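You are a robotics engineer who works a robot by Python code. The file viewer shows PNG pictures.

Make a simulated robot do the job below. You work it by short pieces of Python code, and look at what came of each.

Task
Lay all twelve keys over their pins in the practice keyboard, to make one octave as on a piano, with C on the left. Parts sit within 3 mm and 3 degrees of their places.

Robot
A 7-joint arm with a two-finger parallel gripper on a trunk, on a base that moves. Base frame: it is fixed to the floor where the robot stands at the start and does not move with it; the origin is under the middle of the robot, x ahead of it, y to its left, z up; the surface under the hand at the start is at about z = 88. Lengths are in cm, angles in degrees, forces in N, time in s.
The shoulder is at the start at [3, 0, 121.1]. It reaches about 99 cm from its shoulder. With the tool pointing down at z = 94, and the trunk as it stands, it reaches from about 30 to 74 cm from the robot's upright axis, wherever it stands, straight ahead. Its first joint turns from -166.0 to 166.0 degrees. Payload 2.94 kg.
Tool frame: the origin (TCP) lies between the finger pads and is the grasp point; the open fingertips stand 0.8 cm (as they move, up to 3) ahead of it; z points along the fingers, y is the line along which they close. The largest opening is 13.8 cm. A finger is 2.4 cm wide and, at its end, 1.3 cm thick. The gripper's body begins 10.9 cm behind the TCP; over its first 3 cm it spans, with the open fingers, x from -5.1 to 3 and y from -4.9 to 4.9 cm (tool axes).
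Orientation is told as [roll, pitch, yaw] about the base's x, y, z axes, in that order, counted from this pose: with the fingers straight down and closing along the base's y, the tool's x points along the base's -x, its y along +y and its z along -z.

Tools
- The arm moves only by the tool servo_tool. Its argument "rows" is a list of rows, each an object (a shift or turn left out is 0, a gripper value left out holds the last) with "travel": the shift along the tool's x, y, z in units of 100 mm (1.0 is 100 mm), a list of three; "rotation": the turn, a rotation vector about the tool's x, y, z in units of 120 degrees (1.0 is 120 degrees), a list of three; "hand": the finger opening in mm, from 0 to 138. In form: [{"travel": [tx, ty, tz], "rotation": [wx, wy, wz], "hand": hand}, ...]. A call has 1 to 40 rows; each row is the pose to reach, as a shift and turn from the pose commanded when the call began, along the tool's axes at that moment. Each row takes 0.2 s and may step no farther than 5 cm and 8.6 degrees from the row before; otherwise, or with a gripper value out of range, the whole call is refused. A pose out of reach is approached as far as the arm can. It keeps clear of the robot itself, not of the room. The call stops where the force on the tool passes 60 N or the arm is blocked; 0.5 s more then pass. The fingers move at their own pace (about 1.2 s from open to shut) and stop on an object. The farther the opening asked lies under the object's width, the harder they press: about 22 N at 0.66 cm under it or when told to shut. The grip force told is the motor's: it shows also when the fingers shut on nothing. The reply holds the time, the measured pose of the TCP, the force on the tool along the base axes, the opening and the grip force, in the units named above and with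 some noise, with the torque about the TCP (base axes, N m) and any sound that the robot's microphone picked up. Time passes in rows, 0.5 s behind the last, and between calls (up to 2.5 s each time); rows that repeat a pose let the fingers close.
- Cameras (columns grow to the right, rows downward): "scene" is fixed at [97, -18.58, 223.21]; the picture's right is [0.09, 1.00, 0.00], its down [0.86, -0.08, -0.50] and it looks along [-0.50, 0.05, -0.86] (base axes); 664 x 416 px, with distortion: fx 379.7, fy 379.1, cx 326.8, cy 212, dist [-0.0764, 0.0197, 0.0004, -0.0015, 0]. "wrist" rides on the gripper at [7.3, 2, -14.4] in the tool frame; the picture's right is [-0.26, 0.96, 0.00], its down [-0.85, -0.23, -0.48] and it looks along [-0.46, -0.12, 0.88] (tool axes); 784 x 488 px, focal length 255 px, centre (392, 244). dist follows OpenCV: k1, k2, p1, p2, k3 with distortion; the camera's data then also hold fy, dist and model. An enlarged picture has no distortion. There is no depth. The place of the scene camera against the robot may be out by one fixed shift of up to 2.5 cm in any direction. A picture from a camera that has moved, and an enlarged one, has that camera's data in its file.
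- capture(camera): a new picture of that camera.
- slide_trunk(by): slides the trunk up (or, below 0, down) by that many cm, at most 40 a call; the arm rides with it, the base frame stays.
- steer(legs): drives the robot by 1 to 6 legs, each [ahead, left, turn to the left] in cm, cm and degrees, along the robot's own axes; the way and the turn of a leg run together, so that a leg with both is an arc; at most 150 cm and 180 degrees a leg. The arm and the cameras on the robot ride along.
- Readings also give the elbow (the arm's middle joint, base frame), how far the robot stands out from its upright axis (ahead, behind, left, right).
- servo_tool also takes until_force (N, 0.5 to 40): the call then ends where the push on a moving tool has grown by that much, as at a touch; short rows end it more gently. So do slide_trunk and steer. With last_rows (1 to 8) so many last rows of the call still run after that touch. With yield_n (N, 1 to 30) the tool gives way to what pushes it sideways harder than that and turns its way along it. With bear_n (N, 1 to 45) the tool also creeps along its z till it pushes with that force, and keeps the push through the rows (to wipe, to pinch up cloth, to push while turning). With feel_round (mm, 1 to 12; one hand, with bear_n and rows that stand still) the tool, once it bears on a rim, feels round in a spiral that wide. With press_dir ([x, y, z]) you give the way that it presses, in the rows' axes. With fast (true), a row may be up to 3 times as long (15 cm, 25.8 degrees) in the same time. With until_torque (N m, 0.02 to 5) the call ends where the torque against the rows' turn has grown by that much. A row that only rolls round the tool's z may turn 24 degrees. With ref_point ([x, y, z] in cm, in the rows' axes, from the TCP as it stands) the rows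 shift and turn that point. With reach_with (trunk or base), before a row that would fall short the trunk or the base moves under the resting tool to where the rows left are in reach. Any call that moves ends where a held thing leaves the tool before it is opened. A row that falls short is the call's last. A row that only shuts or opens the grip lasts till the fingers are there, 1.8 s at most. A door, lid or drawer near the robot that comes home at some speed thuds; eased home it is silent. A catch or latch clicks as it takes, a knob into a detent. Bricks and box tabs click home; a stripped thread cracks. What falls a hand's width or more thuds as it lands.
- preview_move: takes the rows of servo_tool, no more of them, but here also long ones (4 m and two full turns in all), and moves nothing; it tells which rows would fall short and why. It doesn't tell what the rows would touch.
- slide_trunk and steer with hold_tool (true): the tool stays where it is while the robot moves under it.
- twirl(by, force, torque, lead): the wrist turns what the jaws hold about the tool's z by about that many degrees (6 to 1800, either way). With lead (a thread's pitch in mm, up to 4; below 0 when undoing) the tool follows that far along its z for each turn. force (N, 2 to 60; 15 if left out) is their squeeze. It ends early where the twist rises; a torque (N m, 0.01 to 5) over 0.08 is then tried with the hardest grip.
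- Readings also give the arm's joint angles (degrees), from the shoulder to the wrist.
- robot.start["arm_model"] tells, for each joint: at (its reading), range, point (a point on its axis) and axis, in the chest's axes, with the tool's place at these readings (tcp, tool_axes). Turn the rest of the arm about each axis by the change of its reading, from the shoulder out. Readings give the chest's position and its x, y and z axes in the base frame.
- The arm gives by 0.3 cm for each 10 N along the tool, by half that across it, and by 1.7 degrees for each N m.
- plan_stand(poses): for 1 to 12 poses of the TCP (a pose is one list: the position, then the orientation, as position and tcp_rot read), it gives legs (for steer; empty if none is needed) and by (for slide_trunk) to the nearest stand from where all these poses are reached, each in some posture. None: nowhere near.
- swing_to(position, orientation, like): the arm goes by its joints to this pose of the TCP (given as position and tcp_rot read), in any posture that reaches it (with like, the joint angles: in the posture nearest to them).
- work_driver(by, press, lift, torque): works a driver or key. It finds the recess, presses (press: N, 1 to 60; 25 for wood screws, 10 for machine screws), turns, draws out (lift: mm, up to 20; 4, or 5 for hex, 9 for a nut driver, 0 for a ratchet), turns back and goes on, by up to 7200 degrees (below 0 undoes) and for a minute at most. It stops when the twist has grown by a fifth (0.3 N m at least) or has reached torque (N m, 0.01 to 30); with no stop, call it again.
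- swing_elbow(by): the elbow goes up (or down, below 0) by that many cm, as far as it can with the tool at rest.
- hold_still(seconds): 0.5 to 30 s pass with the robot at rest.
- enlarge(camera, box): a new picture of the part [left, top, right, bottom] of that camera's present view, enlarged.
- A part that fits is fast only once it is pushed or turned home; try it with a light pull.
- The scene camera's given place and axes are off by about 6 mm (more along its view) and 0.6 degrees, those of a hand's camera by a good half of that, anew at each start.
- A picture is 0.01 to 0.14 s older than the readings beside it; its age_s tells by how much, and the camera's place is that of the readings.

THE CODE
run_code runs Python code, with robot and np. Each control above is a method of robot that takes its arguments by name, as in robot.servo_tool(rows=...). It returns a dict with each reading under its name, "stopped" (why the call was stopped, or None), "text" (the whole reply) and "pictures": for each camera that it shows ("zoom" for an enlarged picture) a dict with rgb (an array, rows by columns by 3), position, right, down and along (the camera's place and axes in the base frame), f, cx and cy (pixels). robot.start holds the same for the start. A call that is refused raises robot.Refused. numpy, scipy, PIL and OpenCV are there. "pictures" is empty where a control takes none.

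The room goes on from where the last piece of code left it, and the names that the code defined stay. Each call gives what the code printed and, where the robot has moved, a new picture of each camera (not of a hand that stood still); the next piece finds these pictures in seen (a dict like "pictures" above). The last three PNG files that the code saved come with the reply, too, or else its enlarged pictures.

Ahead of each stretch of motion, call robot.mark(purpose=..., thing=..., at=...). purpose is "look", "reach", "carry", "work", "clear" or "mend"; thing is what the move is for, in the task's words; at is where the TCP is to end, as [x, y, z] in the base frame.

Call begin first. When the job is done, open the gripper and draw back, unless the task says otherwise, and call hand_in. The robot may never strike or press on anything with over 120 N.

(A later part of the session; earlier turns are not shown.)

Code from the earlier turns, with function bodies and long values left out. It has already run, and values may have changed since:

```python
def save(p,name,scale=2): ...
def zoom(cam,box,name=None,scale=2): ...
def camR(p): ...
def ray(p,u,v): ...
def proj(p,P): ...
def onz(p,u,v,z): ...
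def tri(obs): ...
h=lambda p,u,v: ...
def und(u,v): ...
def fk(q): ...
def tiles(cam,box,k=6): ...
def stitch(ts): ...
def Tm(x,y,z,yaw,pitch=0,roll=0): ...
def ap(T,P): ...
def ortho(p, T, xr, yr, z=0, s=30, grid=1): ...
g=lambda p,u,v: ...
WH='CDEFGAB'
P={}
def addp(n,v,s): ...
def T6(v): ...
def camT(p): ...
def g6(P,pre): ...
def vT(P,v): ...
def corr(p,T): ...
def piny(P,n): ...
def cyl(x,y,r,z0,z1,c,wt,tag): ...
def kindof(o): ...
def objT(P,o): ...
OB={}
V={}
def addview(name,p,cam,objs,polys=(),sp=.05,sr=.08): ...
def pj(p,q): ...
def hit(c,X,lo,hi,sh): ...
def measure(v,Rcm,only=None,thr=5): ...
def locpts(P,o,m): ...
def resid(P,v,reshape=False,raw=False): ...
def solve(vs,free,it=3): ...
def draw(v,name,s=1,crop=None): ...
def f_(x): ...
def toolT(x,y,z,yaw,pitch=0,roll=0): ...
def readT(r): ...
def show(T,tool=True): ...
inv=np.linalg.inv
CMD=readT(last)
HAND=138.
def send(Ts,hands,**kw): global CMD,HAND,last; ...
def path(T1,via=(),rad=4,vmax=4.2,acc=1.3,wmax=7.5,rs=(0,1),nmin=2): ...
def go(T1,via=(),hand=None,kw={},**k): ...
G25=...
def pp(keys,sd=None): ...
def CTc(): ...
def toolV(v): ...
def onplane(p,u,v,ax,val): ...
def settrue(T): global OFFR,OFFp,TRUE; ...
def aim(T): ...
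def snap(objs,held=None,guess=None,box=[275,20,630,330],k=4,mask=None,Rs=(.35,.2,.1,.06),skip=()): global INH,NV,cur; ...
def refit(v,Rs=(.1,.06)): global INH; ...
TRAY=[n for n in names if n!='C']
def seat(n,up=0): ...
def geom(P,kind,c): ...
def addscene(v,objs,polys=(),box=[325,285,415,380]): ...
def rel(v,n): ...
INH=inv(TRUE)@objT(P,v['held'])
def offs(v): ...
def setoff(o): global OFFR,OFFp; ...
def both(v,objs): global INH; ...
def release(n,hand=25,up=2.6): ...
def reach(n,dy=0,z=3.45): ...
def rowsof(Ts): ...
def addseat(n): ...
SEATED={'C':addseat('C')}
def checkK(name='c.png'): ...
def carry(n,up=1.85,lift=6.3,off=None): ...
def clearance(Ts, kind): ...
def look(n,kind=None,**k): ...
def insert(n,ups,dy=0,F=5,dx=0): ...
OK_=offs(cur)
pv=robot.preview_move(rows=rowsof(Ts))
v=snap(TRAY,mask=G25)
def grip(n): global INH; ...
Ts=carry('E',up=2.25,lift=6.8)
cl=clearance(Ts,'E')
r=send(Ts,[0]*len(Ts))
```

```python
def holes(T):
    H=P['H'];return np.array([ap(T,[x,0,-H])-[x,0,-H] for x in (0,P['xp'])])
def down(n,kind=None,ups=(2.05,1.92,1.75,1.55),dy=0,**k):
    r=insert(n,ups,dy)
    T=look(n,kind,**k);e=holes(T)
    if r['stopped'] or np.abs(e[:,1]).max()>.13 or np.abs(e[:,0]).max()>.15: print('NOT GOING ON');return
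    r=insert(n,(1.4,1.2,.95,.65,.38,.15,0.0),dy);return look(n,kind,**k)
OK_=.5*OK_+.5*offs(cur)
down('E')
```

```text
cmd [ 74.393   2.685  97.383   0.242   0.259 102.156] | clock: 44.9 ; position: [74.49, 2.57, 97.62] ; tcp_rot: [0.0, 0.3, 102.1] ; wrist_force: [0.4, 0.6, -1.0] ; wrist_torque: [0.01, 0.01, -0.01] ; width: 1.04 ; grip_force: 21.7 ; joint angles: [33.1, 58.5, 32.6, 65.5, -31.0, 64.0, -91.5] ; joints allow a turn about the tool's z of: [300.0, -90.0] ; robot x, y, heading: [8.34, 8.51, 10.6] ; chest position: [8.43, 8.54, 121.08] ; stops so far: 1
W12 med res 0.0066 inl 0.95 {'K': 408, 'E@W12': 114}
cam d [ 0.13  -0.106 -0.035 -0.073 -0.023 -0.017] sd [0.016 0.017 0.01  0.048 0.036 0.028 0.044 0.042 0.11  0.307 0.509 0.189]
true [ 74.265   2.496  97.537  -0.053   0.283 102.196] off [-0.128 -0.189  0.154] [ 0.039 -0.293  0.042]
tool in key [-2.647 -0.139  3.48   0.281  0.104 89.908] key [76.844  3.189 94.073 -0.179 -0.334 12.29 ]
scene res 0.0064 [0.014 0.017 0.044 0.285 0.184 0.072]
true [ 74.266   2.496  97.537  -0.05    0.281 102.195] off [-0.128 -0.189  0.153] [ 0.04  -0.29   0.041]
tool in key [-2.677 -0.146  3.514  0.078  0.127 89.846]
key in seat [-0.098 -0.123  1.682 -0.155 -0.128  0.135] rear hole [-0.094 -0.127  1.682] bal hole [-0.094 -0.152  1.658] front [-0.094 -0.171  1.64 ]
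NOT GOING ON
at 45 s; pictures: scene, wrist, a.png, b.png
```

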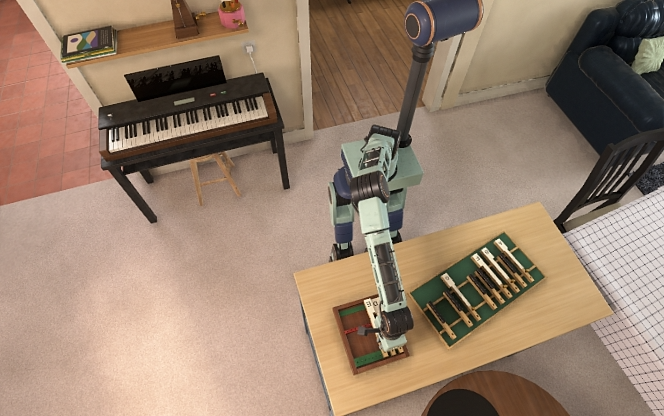

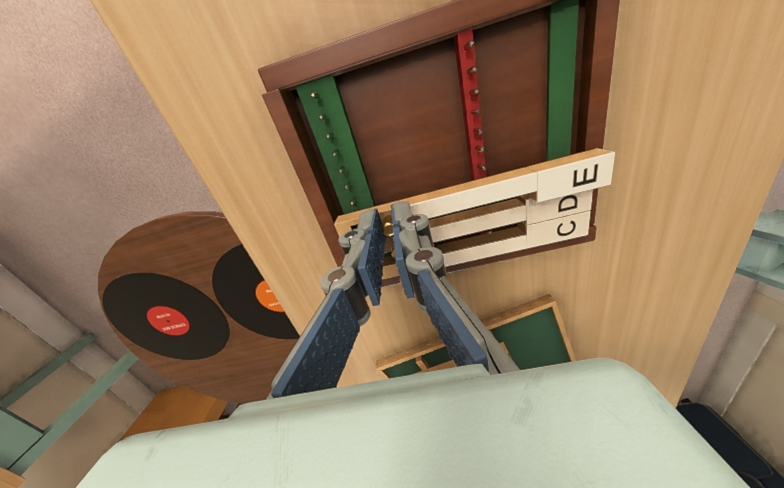

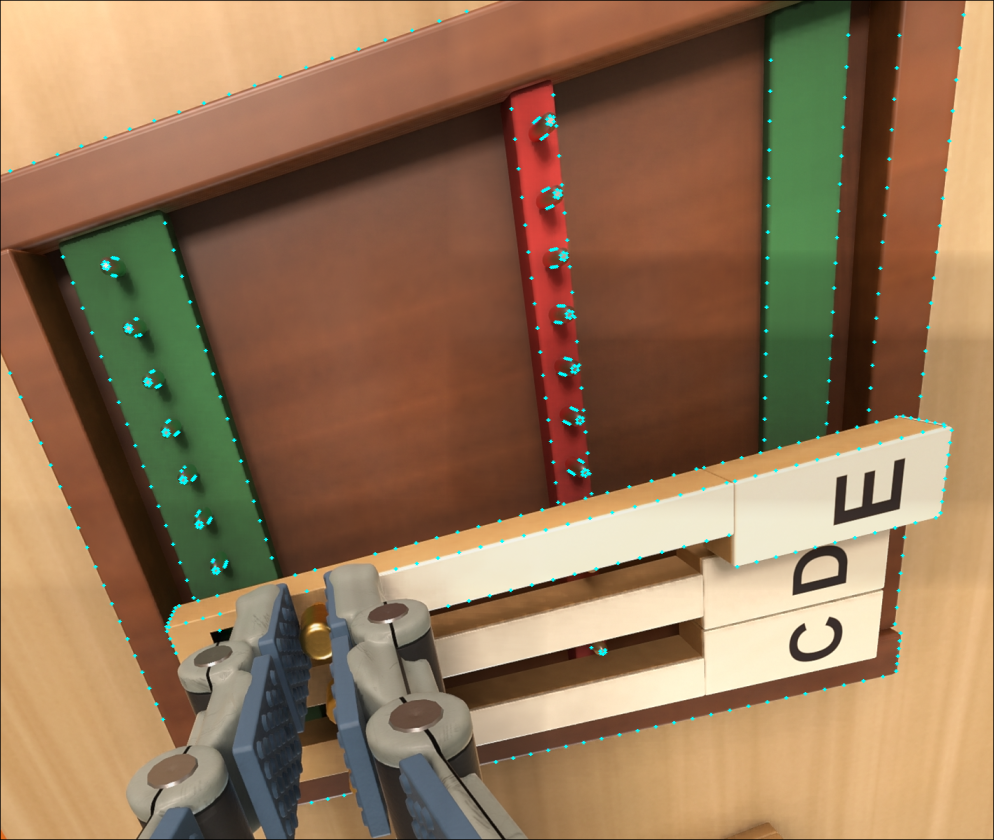

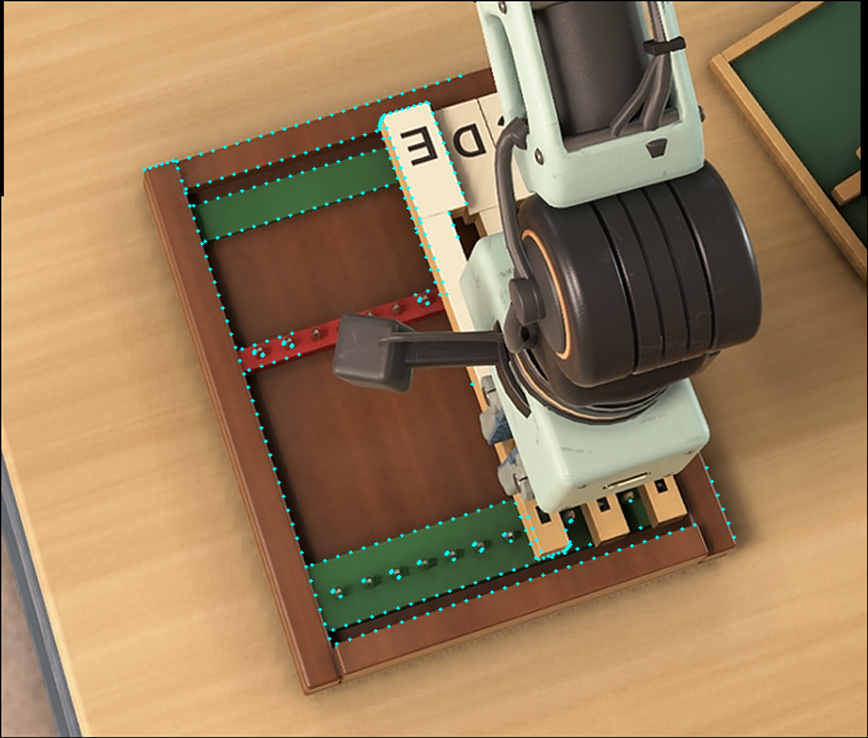

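```python
KV=['W5','W8','W9','W12']
def insert(n,ups,dy=0,F=5,blend=.5,yawgain=1):
    om=np.mean([offs(V[k]) for k in KV],0);oc=offs(cur)
    E=inv(seat(n))@TRUE@INH;e=show(E,False)[3:]
    keep=[e[0] if abs(e[0])<.8 else 0,e[1] if abs(e[1])<.45 else 0,e[2] if abs(e[2])<.17 else e[2]*(1-yawgain)]
    R=Tm(0,0,0,keep[2],keep[1],keep[0]);c=np.array([-7,0,-P['H']]);R[:3,3]=c-R[:3,:3]@c
    setoff(np.r_[oc[:3]*(1-blend)+om[:3]*blend,oc[3:]])
    Ts=[aim(seat(n,u)@Tm(0,dy,0,0)@R@inv(INH)) for u in ups]
    return send(Ts,[None]*len(Ts),until_force=F)
r=insert('E',(1.55,1.42,1.22,.95,.65,.38,.15,0.0));look('E')
```

```text
cmd [ 74.467   2.839  95.724   0.242   0.259 102.156] | clock: 46.7 ; position: [74.48, 2.91, 95.91] ; tcp_rot: [0.0, 0.4, 102.2] ; wrist_force: [0.5, -1.1, 3.2] ; wrist_torque: [-0.07, 0.04, 0.01] ; width: 1.04 ; grip_force: 22.2 ; joint angles: [32.5, 59.9, 31.9, 65.5, -31.4, 62.6, -91.0] ; joints allow a turn about the tool's z of: [300.0, -90.0] ; robot x, y, heading: [8.35, 8.51, 10.6] ; chest position: [8.4, 8.53, 121.09] ; stops so far: 1
W13 med res 0.0060 inl 0.94 {'K': 400, 'E@W13': 115}
cam d [ 0.177 -0.013 -0.069  0.025  0.052 -0.007] sd [0.014 0.016 0.009 0.047 0.033 0.026 0.044 0.041 0.11  0.307 0.507 0.19 ]
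true [ 74.341   2.736  95.952  -0.024   0.349 102.173] off [-0.126 -0.103  0.228] [-0.032 -0.279  0.019]
tool in key [-2.649 -0.139  3.471  0.196 -0.152 89.931] key [76.92   3.407 92.489 -0.501 -0.219 12.244]
scene res 0.0061 [0.015 0.018 0.046 0.287 0.199 0.077]
true [ 74.342   2.736  95.951  -0.024   0.347 102.172] off [-0.126 -0.103  0.228] [-0.03  -0.279  0.018]
tool in key [-2.678 -0.147  3.502  0.007 -0.11  89.86 ]
key in seat [ 0.022  0.076  0.103 -0.457 -0.03   0.097] rear hole [0.023 0.064 0.103] bal hole [0.023 0.046 0.097] front [0.023 0.032 0.093]
at 47 s; pictures: scene, wrist, a.png, b.png
```

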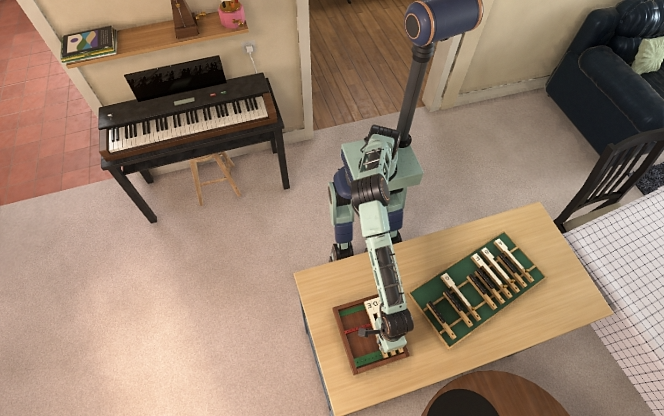

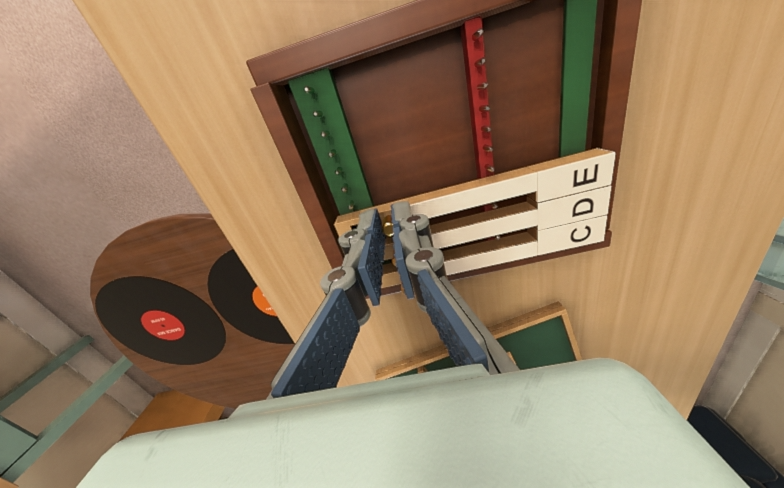

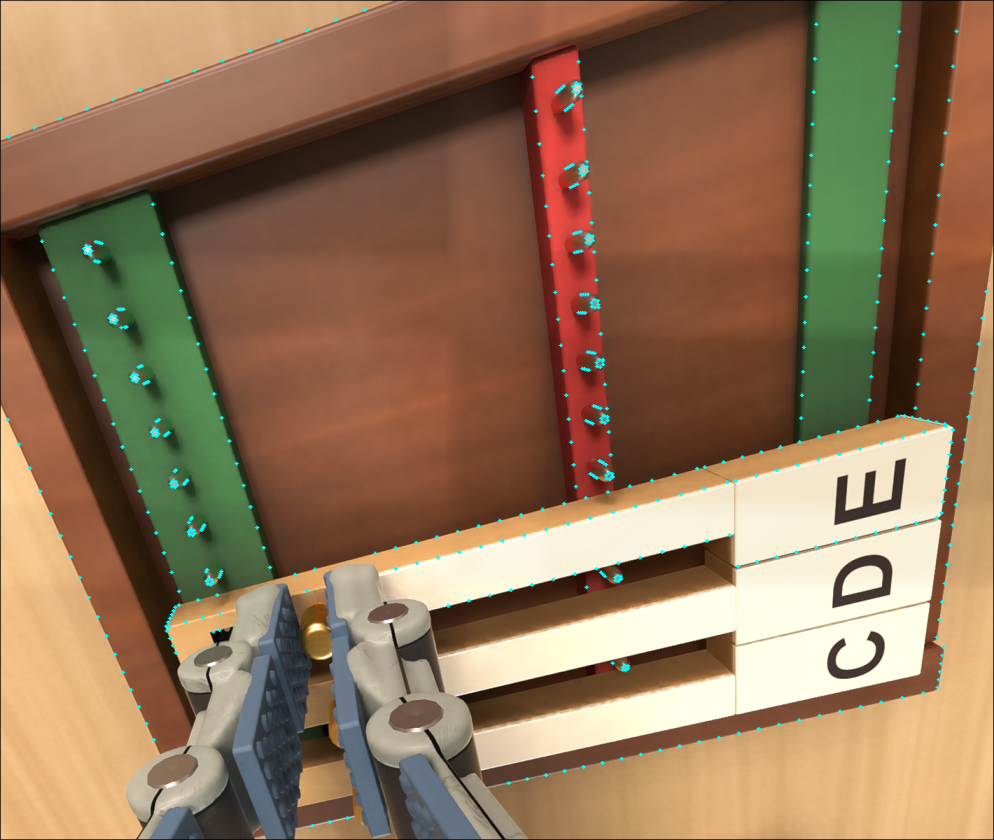

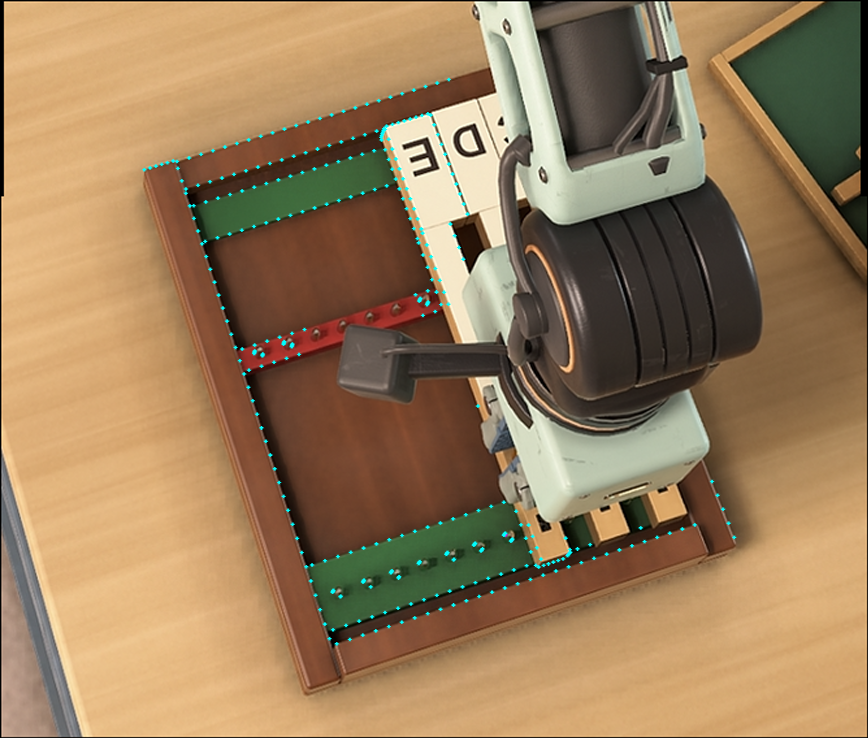

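```python
def addseat(n):
    o=(n if n in WH else 'b'+n)+'@seat';OB[o]=seat(n,.09)
    for i,s in enumerate((.2,.1,.02,.3,.1,.5)): addp(o+'.%d'%i,0,s)
    return o
release('E')
for n in 'CDE': SEATED[n]=addseat(n)
TV=['W3','W7','W10','W5','W8','W12']
def offat(y):
    ys=np.array([V[k]['cmd'][1,3] for k in TV]);O=np.array([offs(V[k]) for k in TV])
    o=np.array([np.polyval(np.polyfit(ys,O[:,j],1),y) for j in range(6)]);o[3:]=O[:,3:].mean(0);return o
OT=offat(51);print(OT)
Ts,Tg=reach('F',dy=-.52);r=send(Ts,[25]*len(Ts))
v=snap(TRAY,mask=G25);TV.append(v['name']);print('tool in F',show(inv(objT(P,'F'))@TRUE));draw(v,'a.png',.7);checkK()
```

```text
cmd [ 74.467   2.839  98.324   0.242   0.259 102.156] | clock: 48.8 ; position: [74.45, 2.73, 98.31] ; tcp_rot: [0.0, 0.4, 102.2] ; wrist_force: [0.6, -0.6, -0.9] ; wrist_torque: [0.02, -0.04, -0.01] ; width: 2.5 ; grip_force: 0.1 ; joint angles: [32.7, 57.9, 32.4, 64.9, -30.5, 65.0, -91.6] ; joints allow a turn about the tool's z of: [300.0, -90.0] ; robot x, y, heading: [8.34, 8.51, 10.6] ; chest position: [8.42, 8.54, 121.08] ; stops so far: 1
[ 0.219 -0.004  0.042 -0.031 -0.014 -0.069]
cmd [ 58.162  50.511  95.029  -0.001  -0.034 116.534] | clock: 53.2 ; position: [58.29, 50.48, 95.11] ; tcp_rot: [0.1, 0.1, 116.2] ; wrist_force: [0.0, 0.3, 0.7] ; wrist_torque: [0.02, 0.03, 0.01] ; width: 2.5 ; grip_force: 0.2 ; joint angles: [-12.2, 60.2, 35.2, 68.4, -34.7, 61.5, -55.9] ; joints allow a turn about the tool's z of: [270.0, -130.0] ; robot x, y, heading: [8.34, 8.51, 10.6] ; chest position: [8.42, 8.54, 121.1] ; stops so far: 1
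W14 med res 0.0058 inl 0.94 {'b3': 86, 'b4': 108, 'F': 115, 'B': 108, 'b5': 83, 'A': 86}
cam d [-0.106  0.008 -0.027 -0.012 -0.002  0.091] sd [0.012 0.011 0.006 0.028 0.029 0.013]
true [ 58.346  50.441  95.098   0.041  -0.016 116.277] off [ 0.184 -0.071  0.069] [-0.035  0.03  -0.257]
tool in F [-2.758 -0.564  3.478  0.041 -0.016 89.812]
frame moved by [ 0.003  0.001 -0.016]
C [-0.    -0.056  0.088  0.019 -0.026 -0.144]
D [-0.013  0.044  0.089  0.009 -0.027  0.01 ]
E [ 0.015  0.063  0.089  0.045 -0.022  0.109]
at 53 s; pictures: scene, wrist, a.png, c.png
```

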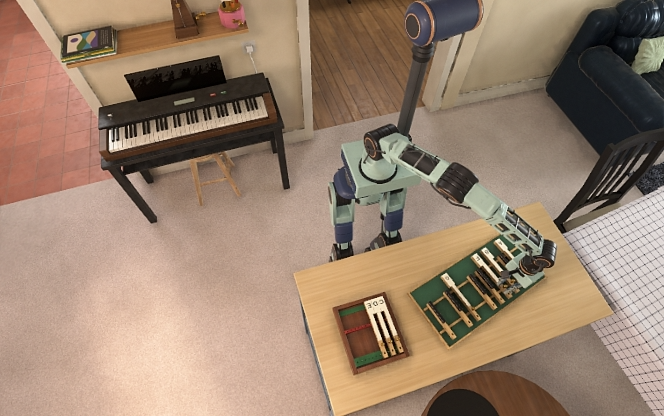

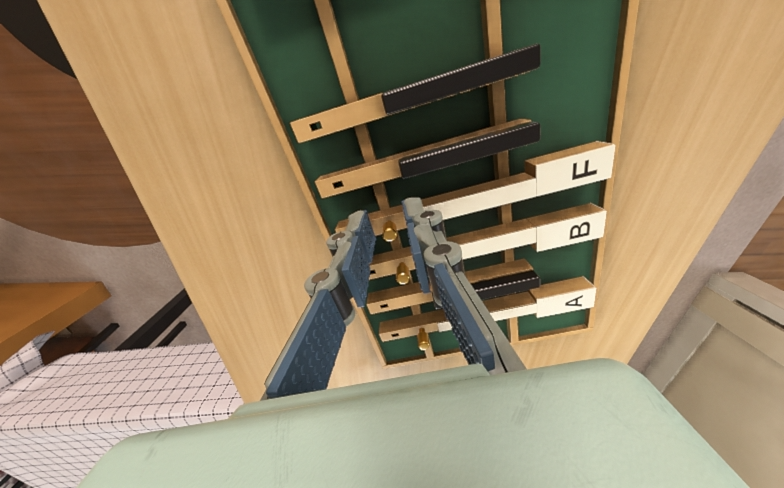

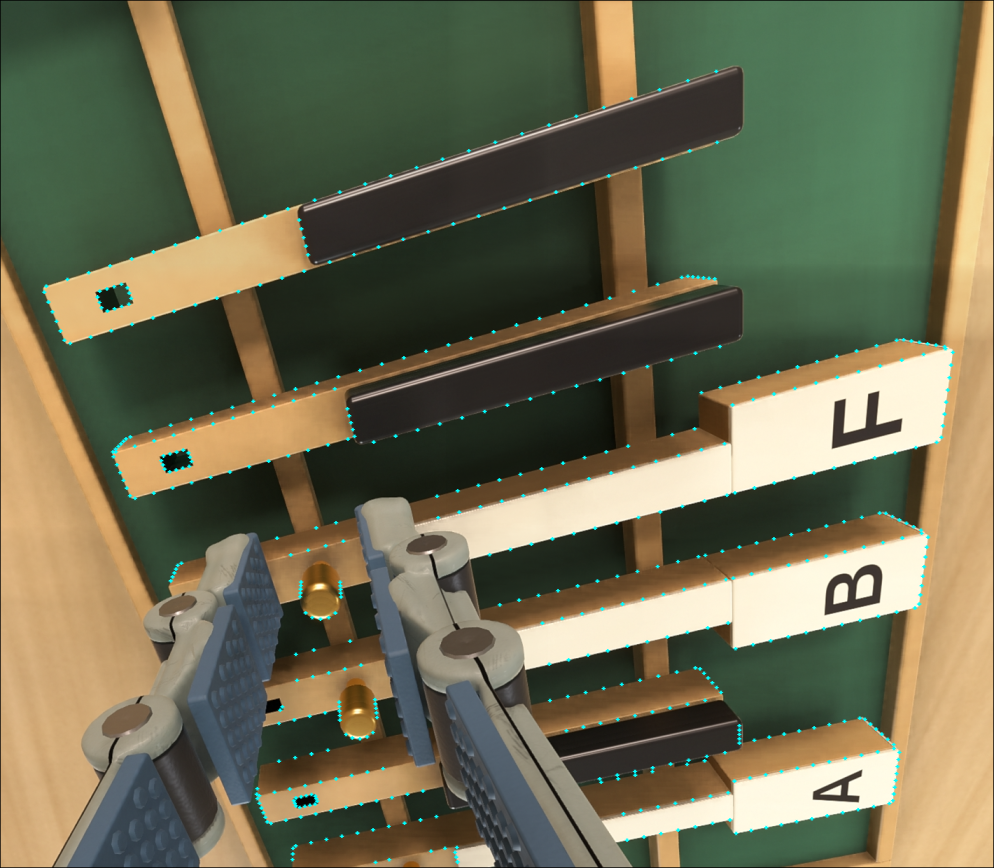

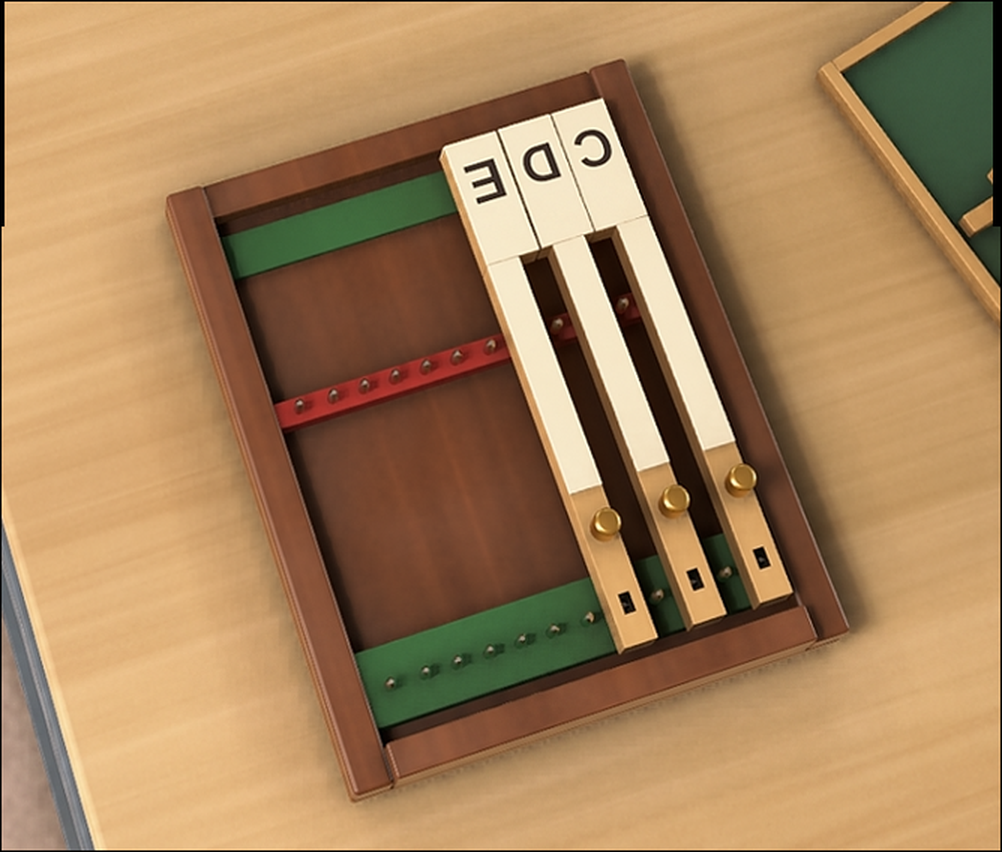

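```python
r=grip('F');assert .85<r['width']<1.2
OK_=np.mean([offs(V[k]) for k in KV+['W11']],0)
Ts=carry('F',up=4.1,lift=7.0);cl=clearance(Ts,'F');print(cl);assert cl[:-3].min()>.7
r=send(Ts,[0]*len(Ts))
look('F')
```

```text
cmd [ 58.162  50.511  95.029  -0.001  -0.034 116.534] | clock: 53.9 ; position: [58.33, 50.47, 95.14] ; tcp_rot: [0.1, 0.1, 116.2] ; wrist_force: [0.4, -0.3, 0.0] ; mean force: [0.14, 0.13, -0.1] ; wrist_torque: [0.0, 0.0, 0.02] ; width: 1.03 ; grip_force: 21.6 ; joint angles: [-12.2, 60.2, 35.1, 68.4, -34.7, 61.5, -55.9] ; joints allow a turn about the tool's z of: [270.0, -130.0] ; robot x, y, heading: [8.34, 8.51, 10.6] ; chest position: [8.43, 8.54, 121.09] ; stops so far: 1
[1.832 1.832 1.88  2.846 4.122 4.21  3.799 3.438 3.489 4.214 4.213 4.213 4.46  6.394 4.1   2.623 2.608 2.288 1.508 1.032 0.745 0.561 0.475]
cmd [ 74.858   1.002  99.806   0.121  -0.04  102.101] | clock: 58.7 ; position: [74.95, 1.0, 99.79] ; tcp_rot: [0.0, 0.2, 101.8] ; wrist_force: [-0.1, 0.3, 0.1] ; wrist_torque: [0.01, -0.09, 0.01] ; width: 1.03 ; grip_force: 21.6 ; joint angles: [34.0, 58.0, 32.8, 62.2, -30.1, 67.5, -93.9] ; joints allow a turn about the tool's z of: [300.0, -90.0] ; robot x, y, heading: [8.34, 8.51, 10.6] ; chest position: [8.43, 8.54, 121.12] ; stops so far: 1
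W15 med res 0.0070 inl 0.94 {'K': 416, 'F@W15': 106}
cam d [ 0.158 -0.074 -0.042  0.001  0.009  0.085] sd [0.02  0.02  0.012 0.05  0.041 0.028 0.043 0.041 0.106 0.323 0.495 0.188]
true [ 74.767   0.813  99.845  -0.015   0.142 102.005] off [-0.092 -0.189  0.039] [-0.15  -0.171 -0.096]
tool in key [-2.677 -0.592  3.519  0.067  0.074 89.765] key [77.263  1.956 96.329 -0.068 -0.082 12.24 ]
scene res 0.0061 [0.014 0.02  0.049 0.305 0.198 0.079]
true [ 74.769   0.816  99.842  -0.003   0.157 101.999] off [-0.09  -0.186  0.036] [-0.167 -0.163 -0.103]
tool in key [-2.714 -0.603  3.555 -0.167  0.094 89.687]
key in seat [ 0.056 -0.004  3.932 -0.062  0.164  0.096] rear hole [ 0.052 -0.006  3.932] bal hole [ 0.052 -0.024  3.963] front [ 0.052 -0.037  3.985]
at 59 s; pictures: scene, wrist, a.png, b.png
```

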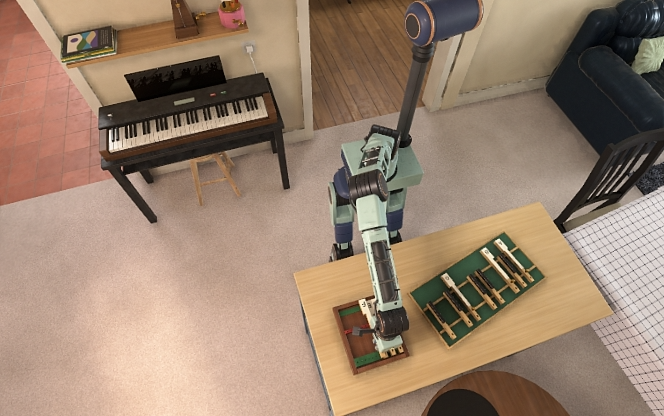

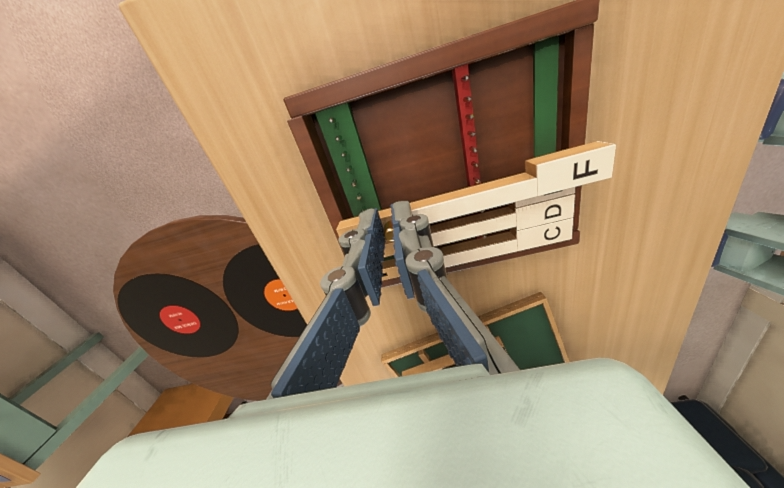

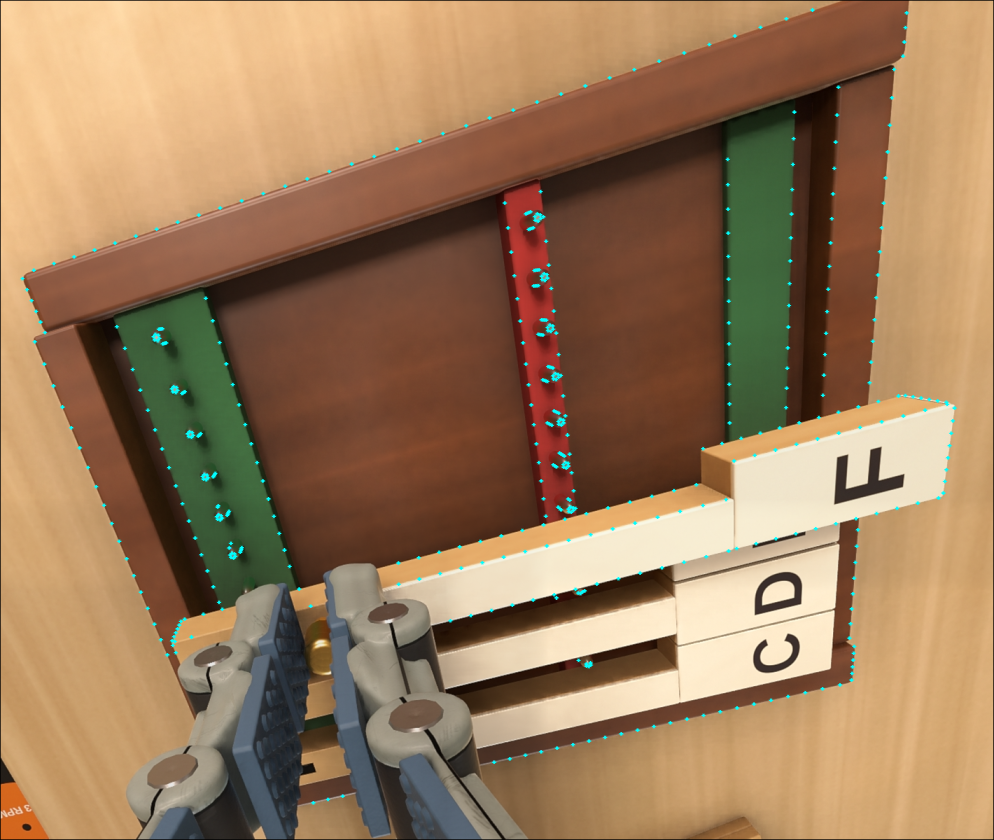

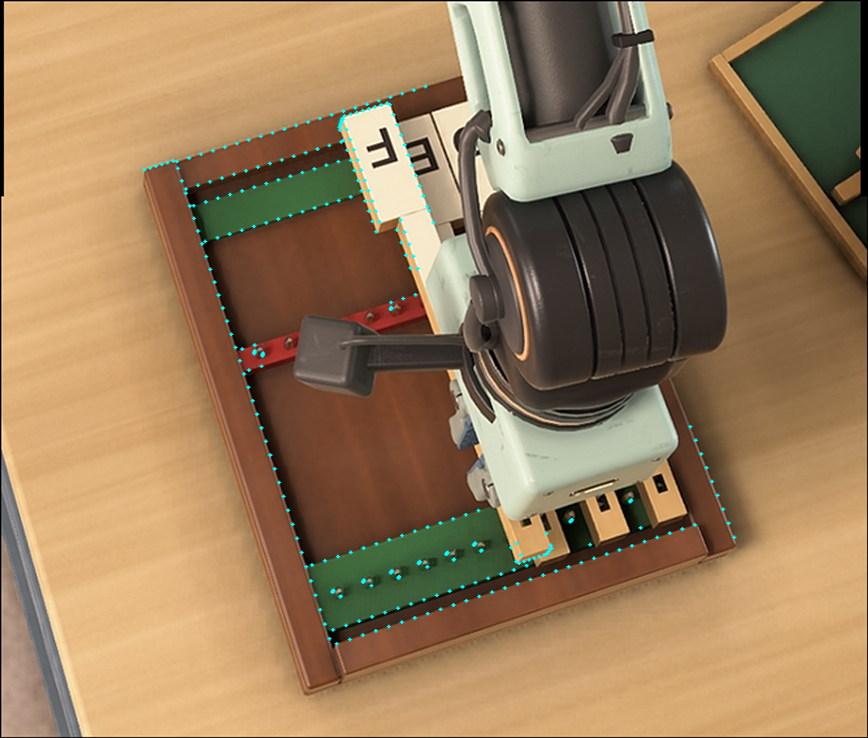

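```python
def down(n,kind=None,ups=(2.05,1.92,1.75,1.58),dy=0,**k):
    r=insert(n,ups,dy)
    T=look(n,kind,**k);e=holes(T)
    if r['stopped'] or np.abs(e[:,1]).max()>.15 or np.abs(e[:,0]).max()>.15: print('NOT GOING ON');return
    KV.append(cur['name'])
    r=insert(n,(1.45,1.25,1.0,.7,.42,.2,0.05),dy,blend=.3);return look(n,kind,**k)
down('F',ups=(3.7,3.3,2.85,2.4,2.05,1.78,1.6),dy=-.02)
```

```text
cmd [ 74.839   0.984  97.401   0.121  -0.04  102.101] | clock: 60.5 ; position: [74.93, 0.9, 97.4] ; tcp_rot: [0.0, 0.2, 101.8] ; wrist_force: [0.2, 0.0, -0.7] ; wrist_torque: [0.01, -0.01, 0.01] ; width: 1.03 ; grip_force: 21.8 ; joint angles: [33.8, 59.7, 32.1, 62.9, -30.6, 65.1, -93.6] ; joints allow a turn about the tool's z of: [300.0, -90.0] ; robot x, y, heading: [8.34, 8.51, 10.6] ; chest position: [8.43, 8.53, 121.12] ; stops so far: 1
W16 med res 0.0055 inl 0.95 {'K': 385, 'F@W16': 108}
cam d [ 0.126 -0.03   0.003 -0.042 -0.031 -0.041] sd [0.016 0.017 0.01  0.046 0.037 0.027 0.043 0.04  0.104 0.322 0.492 0.186]
true [ 74.761   0.784  97.487  -0.034   0.141 101.974] off [-0.079 -0.2    0.086] [-0.145 -0.19  -0.128]
tool in key [-2.698 -0.595  3.543 -0.065  0.108 89.721] key [77.269  1.935 93.942 -0.033  0.031 12.253]
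scene res 0.0058 [0.015 0.02  0.051 0.305 0.205 0.079]
true [ 74.761   0.785  97.487  -0.033   0.147 101.965] off [-0.078 -0.199  0.085] [-0.151 -0.19  -0.136]
tool in key [-2.701 -0.595  3.551 -0.1    0.146 89.716]
key in seat [ 0.037 -0.04   1.586 -0.001  0.067  0.034] rear hole [ 0.035 -0.04   1.586] bal hole [ 0.035 -0.046  1.598] front [ 0.035 -0.051  1.608]
cmd [ 74.818   0.994  95.844   0.121  -0.04  102.101] | clock: 62.2 ; position: [74.97, 0.87, 95.96] ; tcp_rot: [0.1, 0.2, 101.8] ; wrist_force: [-0.6, -0.3, 0.2] ; wrist_torque: [0.02, 0.03, -0.04] ; width: 1.03 ; grip_force: 22.0 ; joint angles: [33.5, 61.0, 31.6, 63.0, -30.9, 63.8, -93.3] ; joints allow a turn about the tool's z of: [300.0, -90.0] ; robot x, y, heading: [8.35, 8.51, 10.6] ; chest position: [8.43, 8.54, 121.12] ; stops so far: 1
W17 med res 0.0059 inl 0.96 {'K': 364, 'F@W17': 106}
cam d [ 0.191 -0.067  0.02  -0.026 -0.013 -0.048] sd [0.014 0.016 0.009 0.047 0.035 0.027 0.043 0.04  0.104 0.322 0.491 0.187]
true [ 74.797   0.872  95.929   0.081   0.16  101.973] off [-0.02  -0.123  0.085] [-0.187 -0.081 -0.128]
tool in key [-2.695 -0.594  3.531 -0.108  0.003 89.738] key [77.296  2.011 92.388 -0.156  0.19  12.234]
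scene res 0.0056 [0.016 0.02  0.053 0.306 0.214 0.082]
true [ 74.798   0.872  95.929   0.082   0.16  101.971] off [-0.02  -0.123  0.085] [-0.188 -0.079 -0.131]
tool in key [-2.69  -0.583  3.524 -0.07   0.113 89.758]
key in seat [ 0.075  0.021  0.05  -0.046  0.153 -0.003] rear hole [0.07  0.019 0.05 ] bal hole [0.07  0.02  0.079] front [0.07 0.02 0.1 ]
at 62 s; pictures: scene, wrist, a.png, b.png
```

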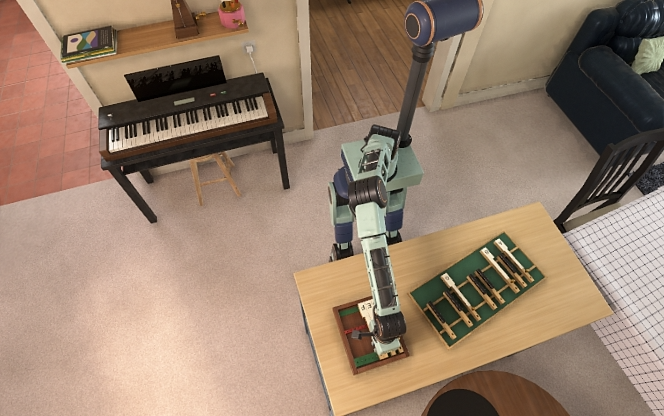

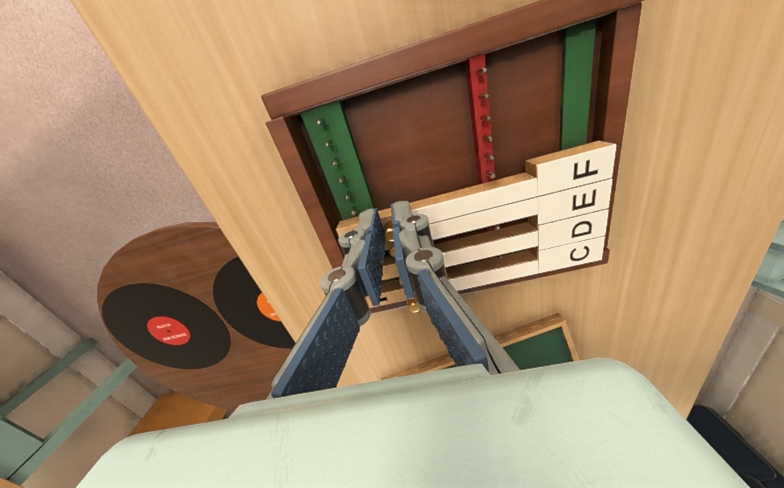

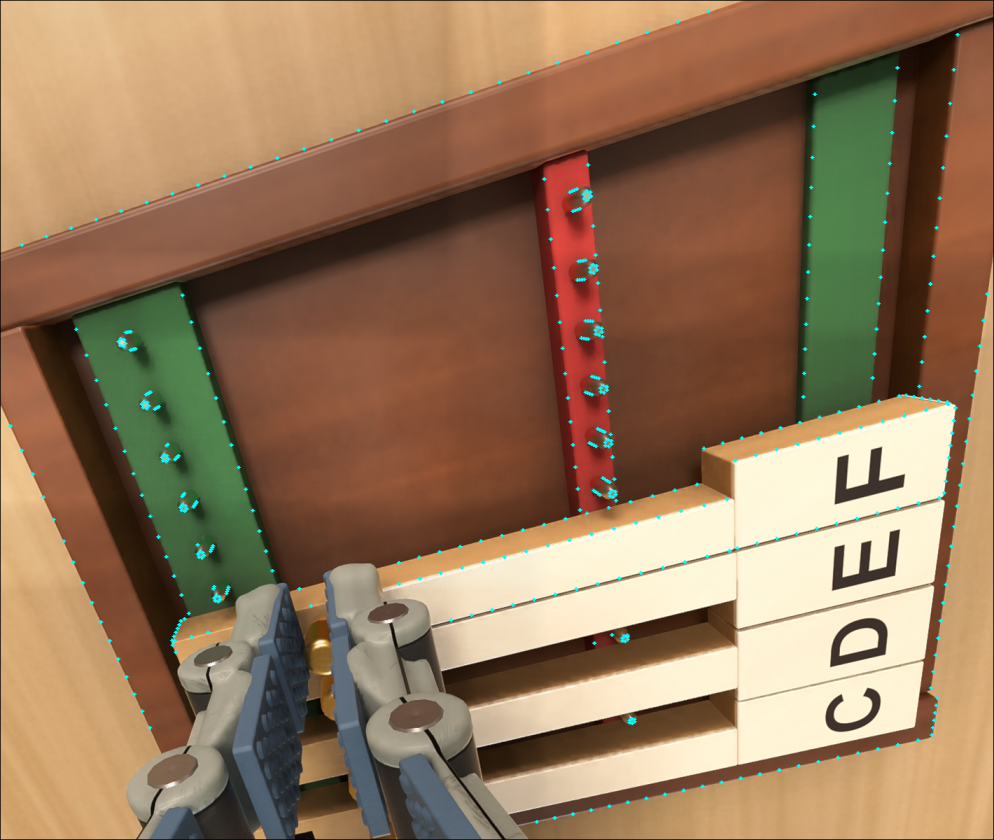

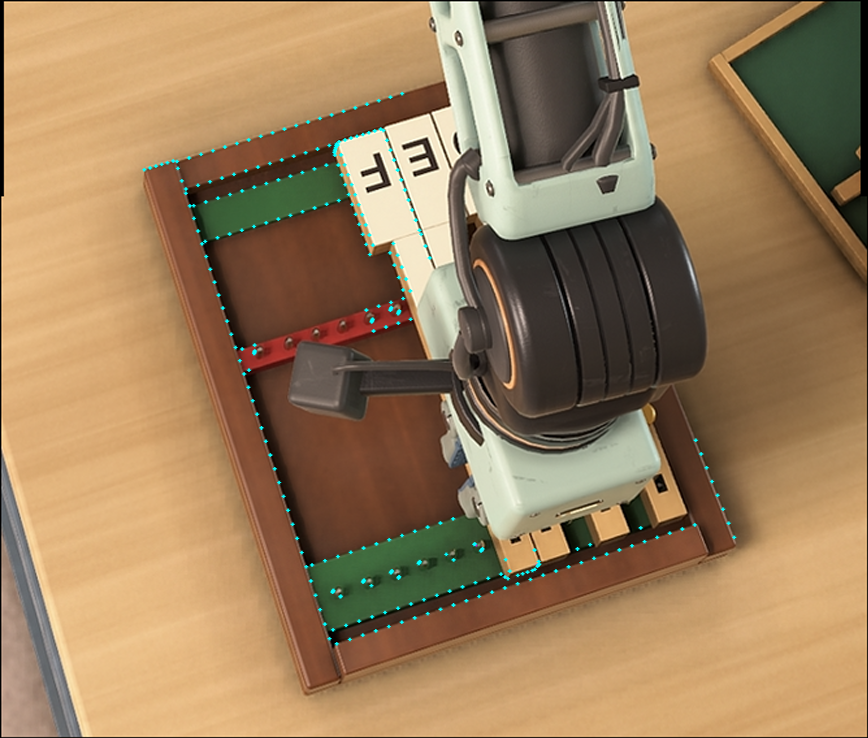

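```python
def fetch(prev,n,dy=0):
    global OT,OK_
    release(prev);SEATED[prev]=addseat(prev)
    OT=offat(P[n+'.y']);Ts,Tg=reach(n,dy=dy);pv=robot.preview_move(rows=rowsof(Ts))['text'];assert pv.startswith('every row'),pv
    r=send(Ts,[25]*len(Ts));assert not r['stopped']
    v=snap(TRAY,mask=G25);TV.append(v['name']);G=show(inv(objT(P,n))@TRUE);print('tool in key',G);checkK()
    assert abs(G[0]+2.68)<.45 and abs(G[1]-dy)<.35 and abs(G[2]-3.45)<.2
    r=grip(n);assert .85<r['width']<1.2
    OK_=np.mean([offs(V[k]) for k in KV[-4:]],0)
    Ts=carry(n,up=2.35,lift=6.9);cl=clearance(Ts,n);print(cl);assert cl[:-3].min()>.7
    pv=robot.preview_move(rows=rowsof(Ts))['text'];assert pv.startswith('every row'),pv
    r=send(Ts,[0]*len(Ts));return look(n)
fetch('F','G')
```

```text
cmd [ 74.818   0.994  98.444   0.121  -0.04  102.101] | clock: 64.3 ; position: [74.82, 0.97, 98.5] ; tcp_rot: [-0.2, -0.2, 101.8] ; wrist_force: [0.6, 0.0, 0.5] ; wrist_torque: [0.04, -0.01, 0.02] ; width: 2.52 ; grip_force: 0.0 ; joint angles: [34.0, 58.7, 32.3, 63.0, -29.9, 65.9, -94.0] ; joints allow a turn about the tool's z of: [300.0, -90.0] ; robot x, y, heading: [8.34, 8.51, 10.6] ; chest position: [8.42, 8.53, 121.12] ; stops so far: 1
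cmd [ 65.008  37.096  94.997  -0.007  -0.032 116.619] | clock: 68.2 ; position: [65.25, 36.96, 95.05] ; tcp_rot: [-0.3, 0.0, 116.4] ; wrist_force: [-0.6, -0.4, 0.0] ; wrist_torque: [-0.01, -0.01, 0.01] ; width: 2.52 ; grip_force: 0.1 ; joint angles: [3.3, 57.4, 35.2, 74.9, -34.9, 58.3, -68.3] ; joints allow a turn about the tool's z of: [290.0, -120.0] ; robot x, y, heading: [8.34, 8.51, 10.6] ; chest position: [8.36, 8.59, 121.15] ; stops so far: 1
W18 med res 0.0043 inl 0.93 {'b1': 39, 'b2': 108, 'G': 120, 'b3': 83, 'b4': 58}
cam d [-0.102  0.081 -0.09  -0.002  0.123 -0.069] sd [0.014 0.012 0.005 0.032 0.034 0.018]
true [ 65.129  37.035  95.011  -0.146   0.008 116.451] off [ 0.121 -0.061  0.015] [ 0.027 -0.142 -0.168]
tool in key [-2.679 -0.004  3.391 -0.146  0.008 89.928]
frame moved by [ 0.004 -0.001 -0.022]
C [-0.002 -0.055  0.088  0.018 -0.025 -0.14 ]
D [-0.014  0.045  0.089  0.007 -0.027  0.017]
E [ 0.016  0.066  0.09  -0.046 -0.022  0.099]
F [ 0.067  0.019  0.089  0.109 -0.015  0.04 ]
cmd [ 65.008  37.096  94.997  -0.007  -0.032 116.619] | clock: 68.9 ; position: [65.12, 37.03, 95.22] ; tcp_rot: [-0.3, 0.0, 116.4] ; wrist_force: [-0.6, 0.3, 0.4] ; mean force: [0.38, 0.1, -0.2] ; wrist_torque: [-0.01, 0.02, -0.01] ; width: 1.02 ; grip_force: 22.0 ; joint angles: [3.4, 57.3, 35.2, 74.9, -34.8, 58.3, -68.3] ; joints allow a turn about the tool's z of: [290.0, -120.0] ; robot x, y, heading: [8.34, 8.51, 10.6] ; chest position: [8.37, 8.59, 121.15] ; stops so far: 1
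[2.119 2.119 2.167 3.001 4.077 4.317 4.167 4.176 5.111 5.58  3.573 2.577 2.576 2.394 1.668 1.481 1.045 0.745 0.545 0.445]
cmd [ 75.306  -1.055  97.977  -0.06   -0.072 102.253] | clock: 73.4 ; position: [75.38, -1.03, 98.11] ; tcp_rot: [0.0, 0.2, 102.1] ; wrist_force: [0.2, 0.8, -0.6] ; wrist_torque: [0.01, -0.04, -0.02] ; width: 1.02 ; grip_force: 21.8 ; joint angles: [34.6, 60.4, 31.7, 59.9, -29.9, 66.9, -96.4] ; joints allow a turn about the tool's z of: [300.0, -80.0] ; robot x, y, heading: [8.34, 8.51, 10.6] ; chest position: [8.36, 8.52, 121.08] ; stops so far: 1
W19 med res 0.0055 inl 0.95 {'K': 363, 'G@W19': 114}
cam d [ 0.168 -0.033  0.011 -0.034  0.017 -0.023] sd [0.018 0.018 0.01  0.046 0.041 0.027 0.043 0.04  0.105 0.297 0.494 0.182]
true [ 75.179  -1.2    98.05    0.051   0.03  102.075] off [-0.128 -0.145  0.073] [-0.123  0.087 -0.178]
tool in key [-2.663 -0.051  3.432  0.054  0.118 89.929] key [77.77  -0.585 94.618  0.088 -0.003 12.145]
scene res 0.0073 [0.014 0.017 0.042 0.277 0.179 0.069]
true [ 75.18   -1.198  98.049   0.061   0.044 102.064] off [-0.126 -0.143  0.071] [-0.139  0.094 -0.188]
tool in key [-2.689 -0.062  3.462 -0.125  0.118 89.876]
key in seat [ 0.008  0.099  2.231  0.074  0.186 -0.027] rear hole [0.003 0.101 2.231] bal hole [0.003 0.106 2.266] front [0.003 0.11  2.291]
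at 73 s; pictures: scene, wrist, c.png, a.png, b.png
```

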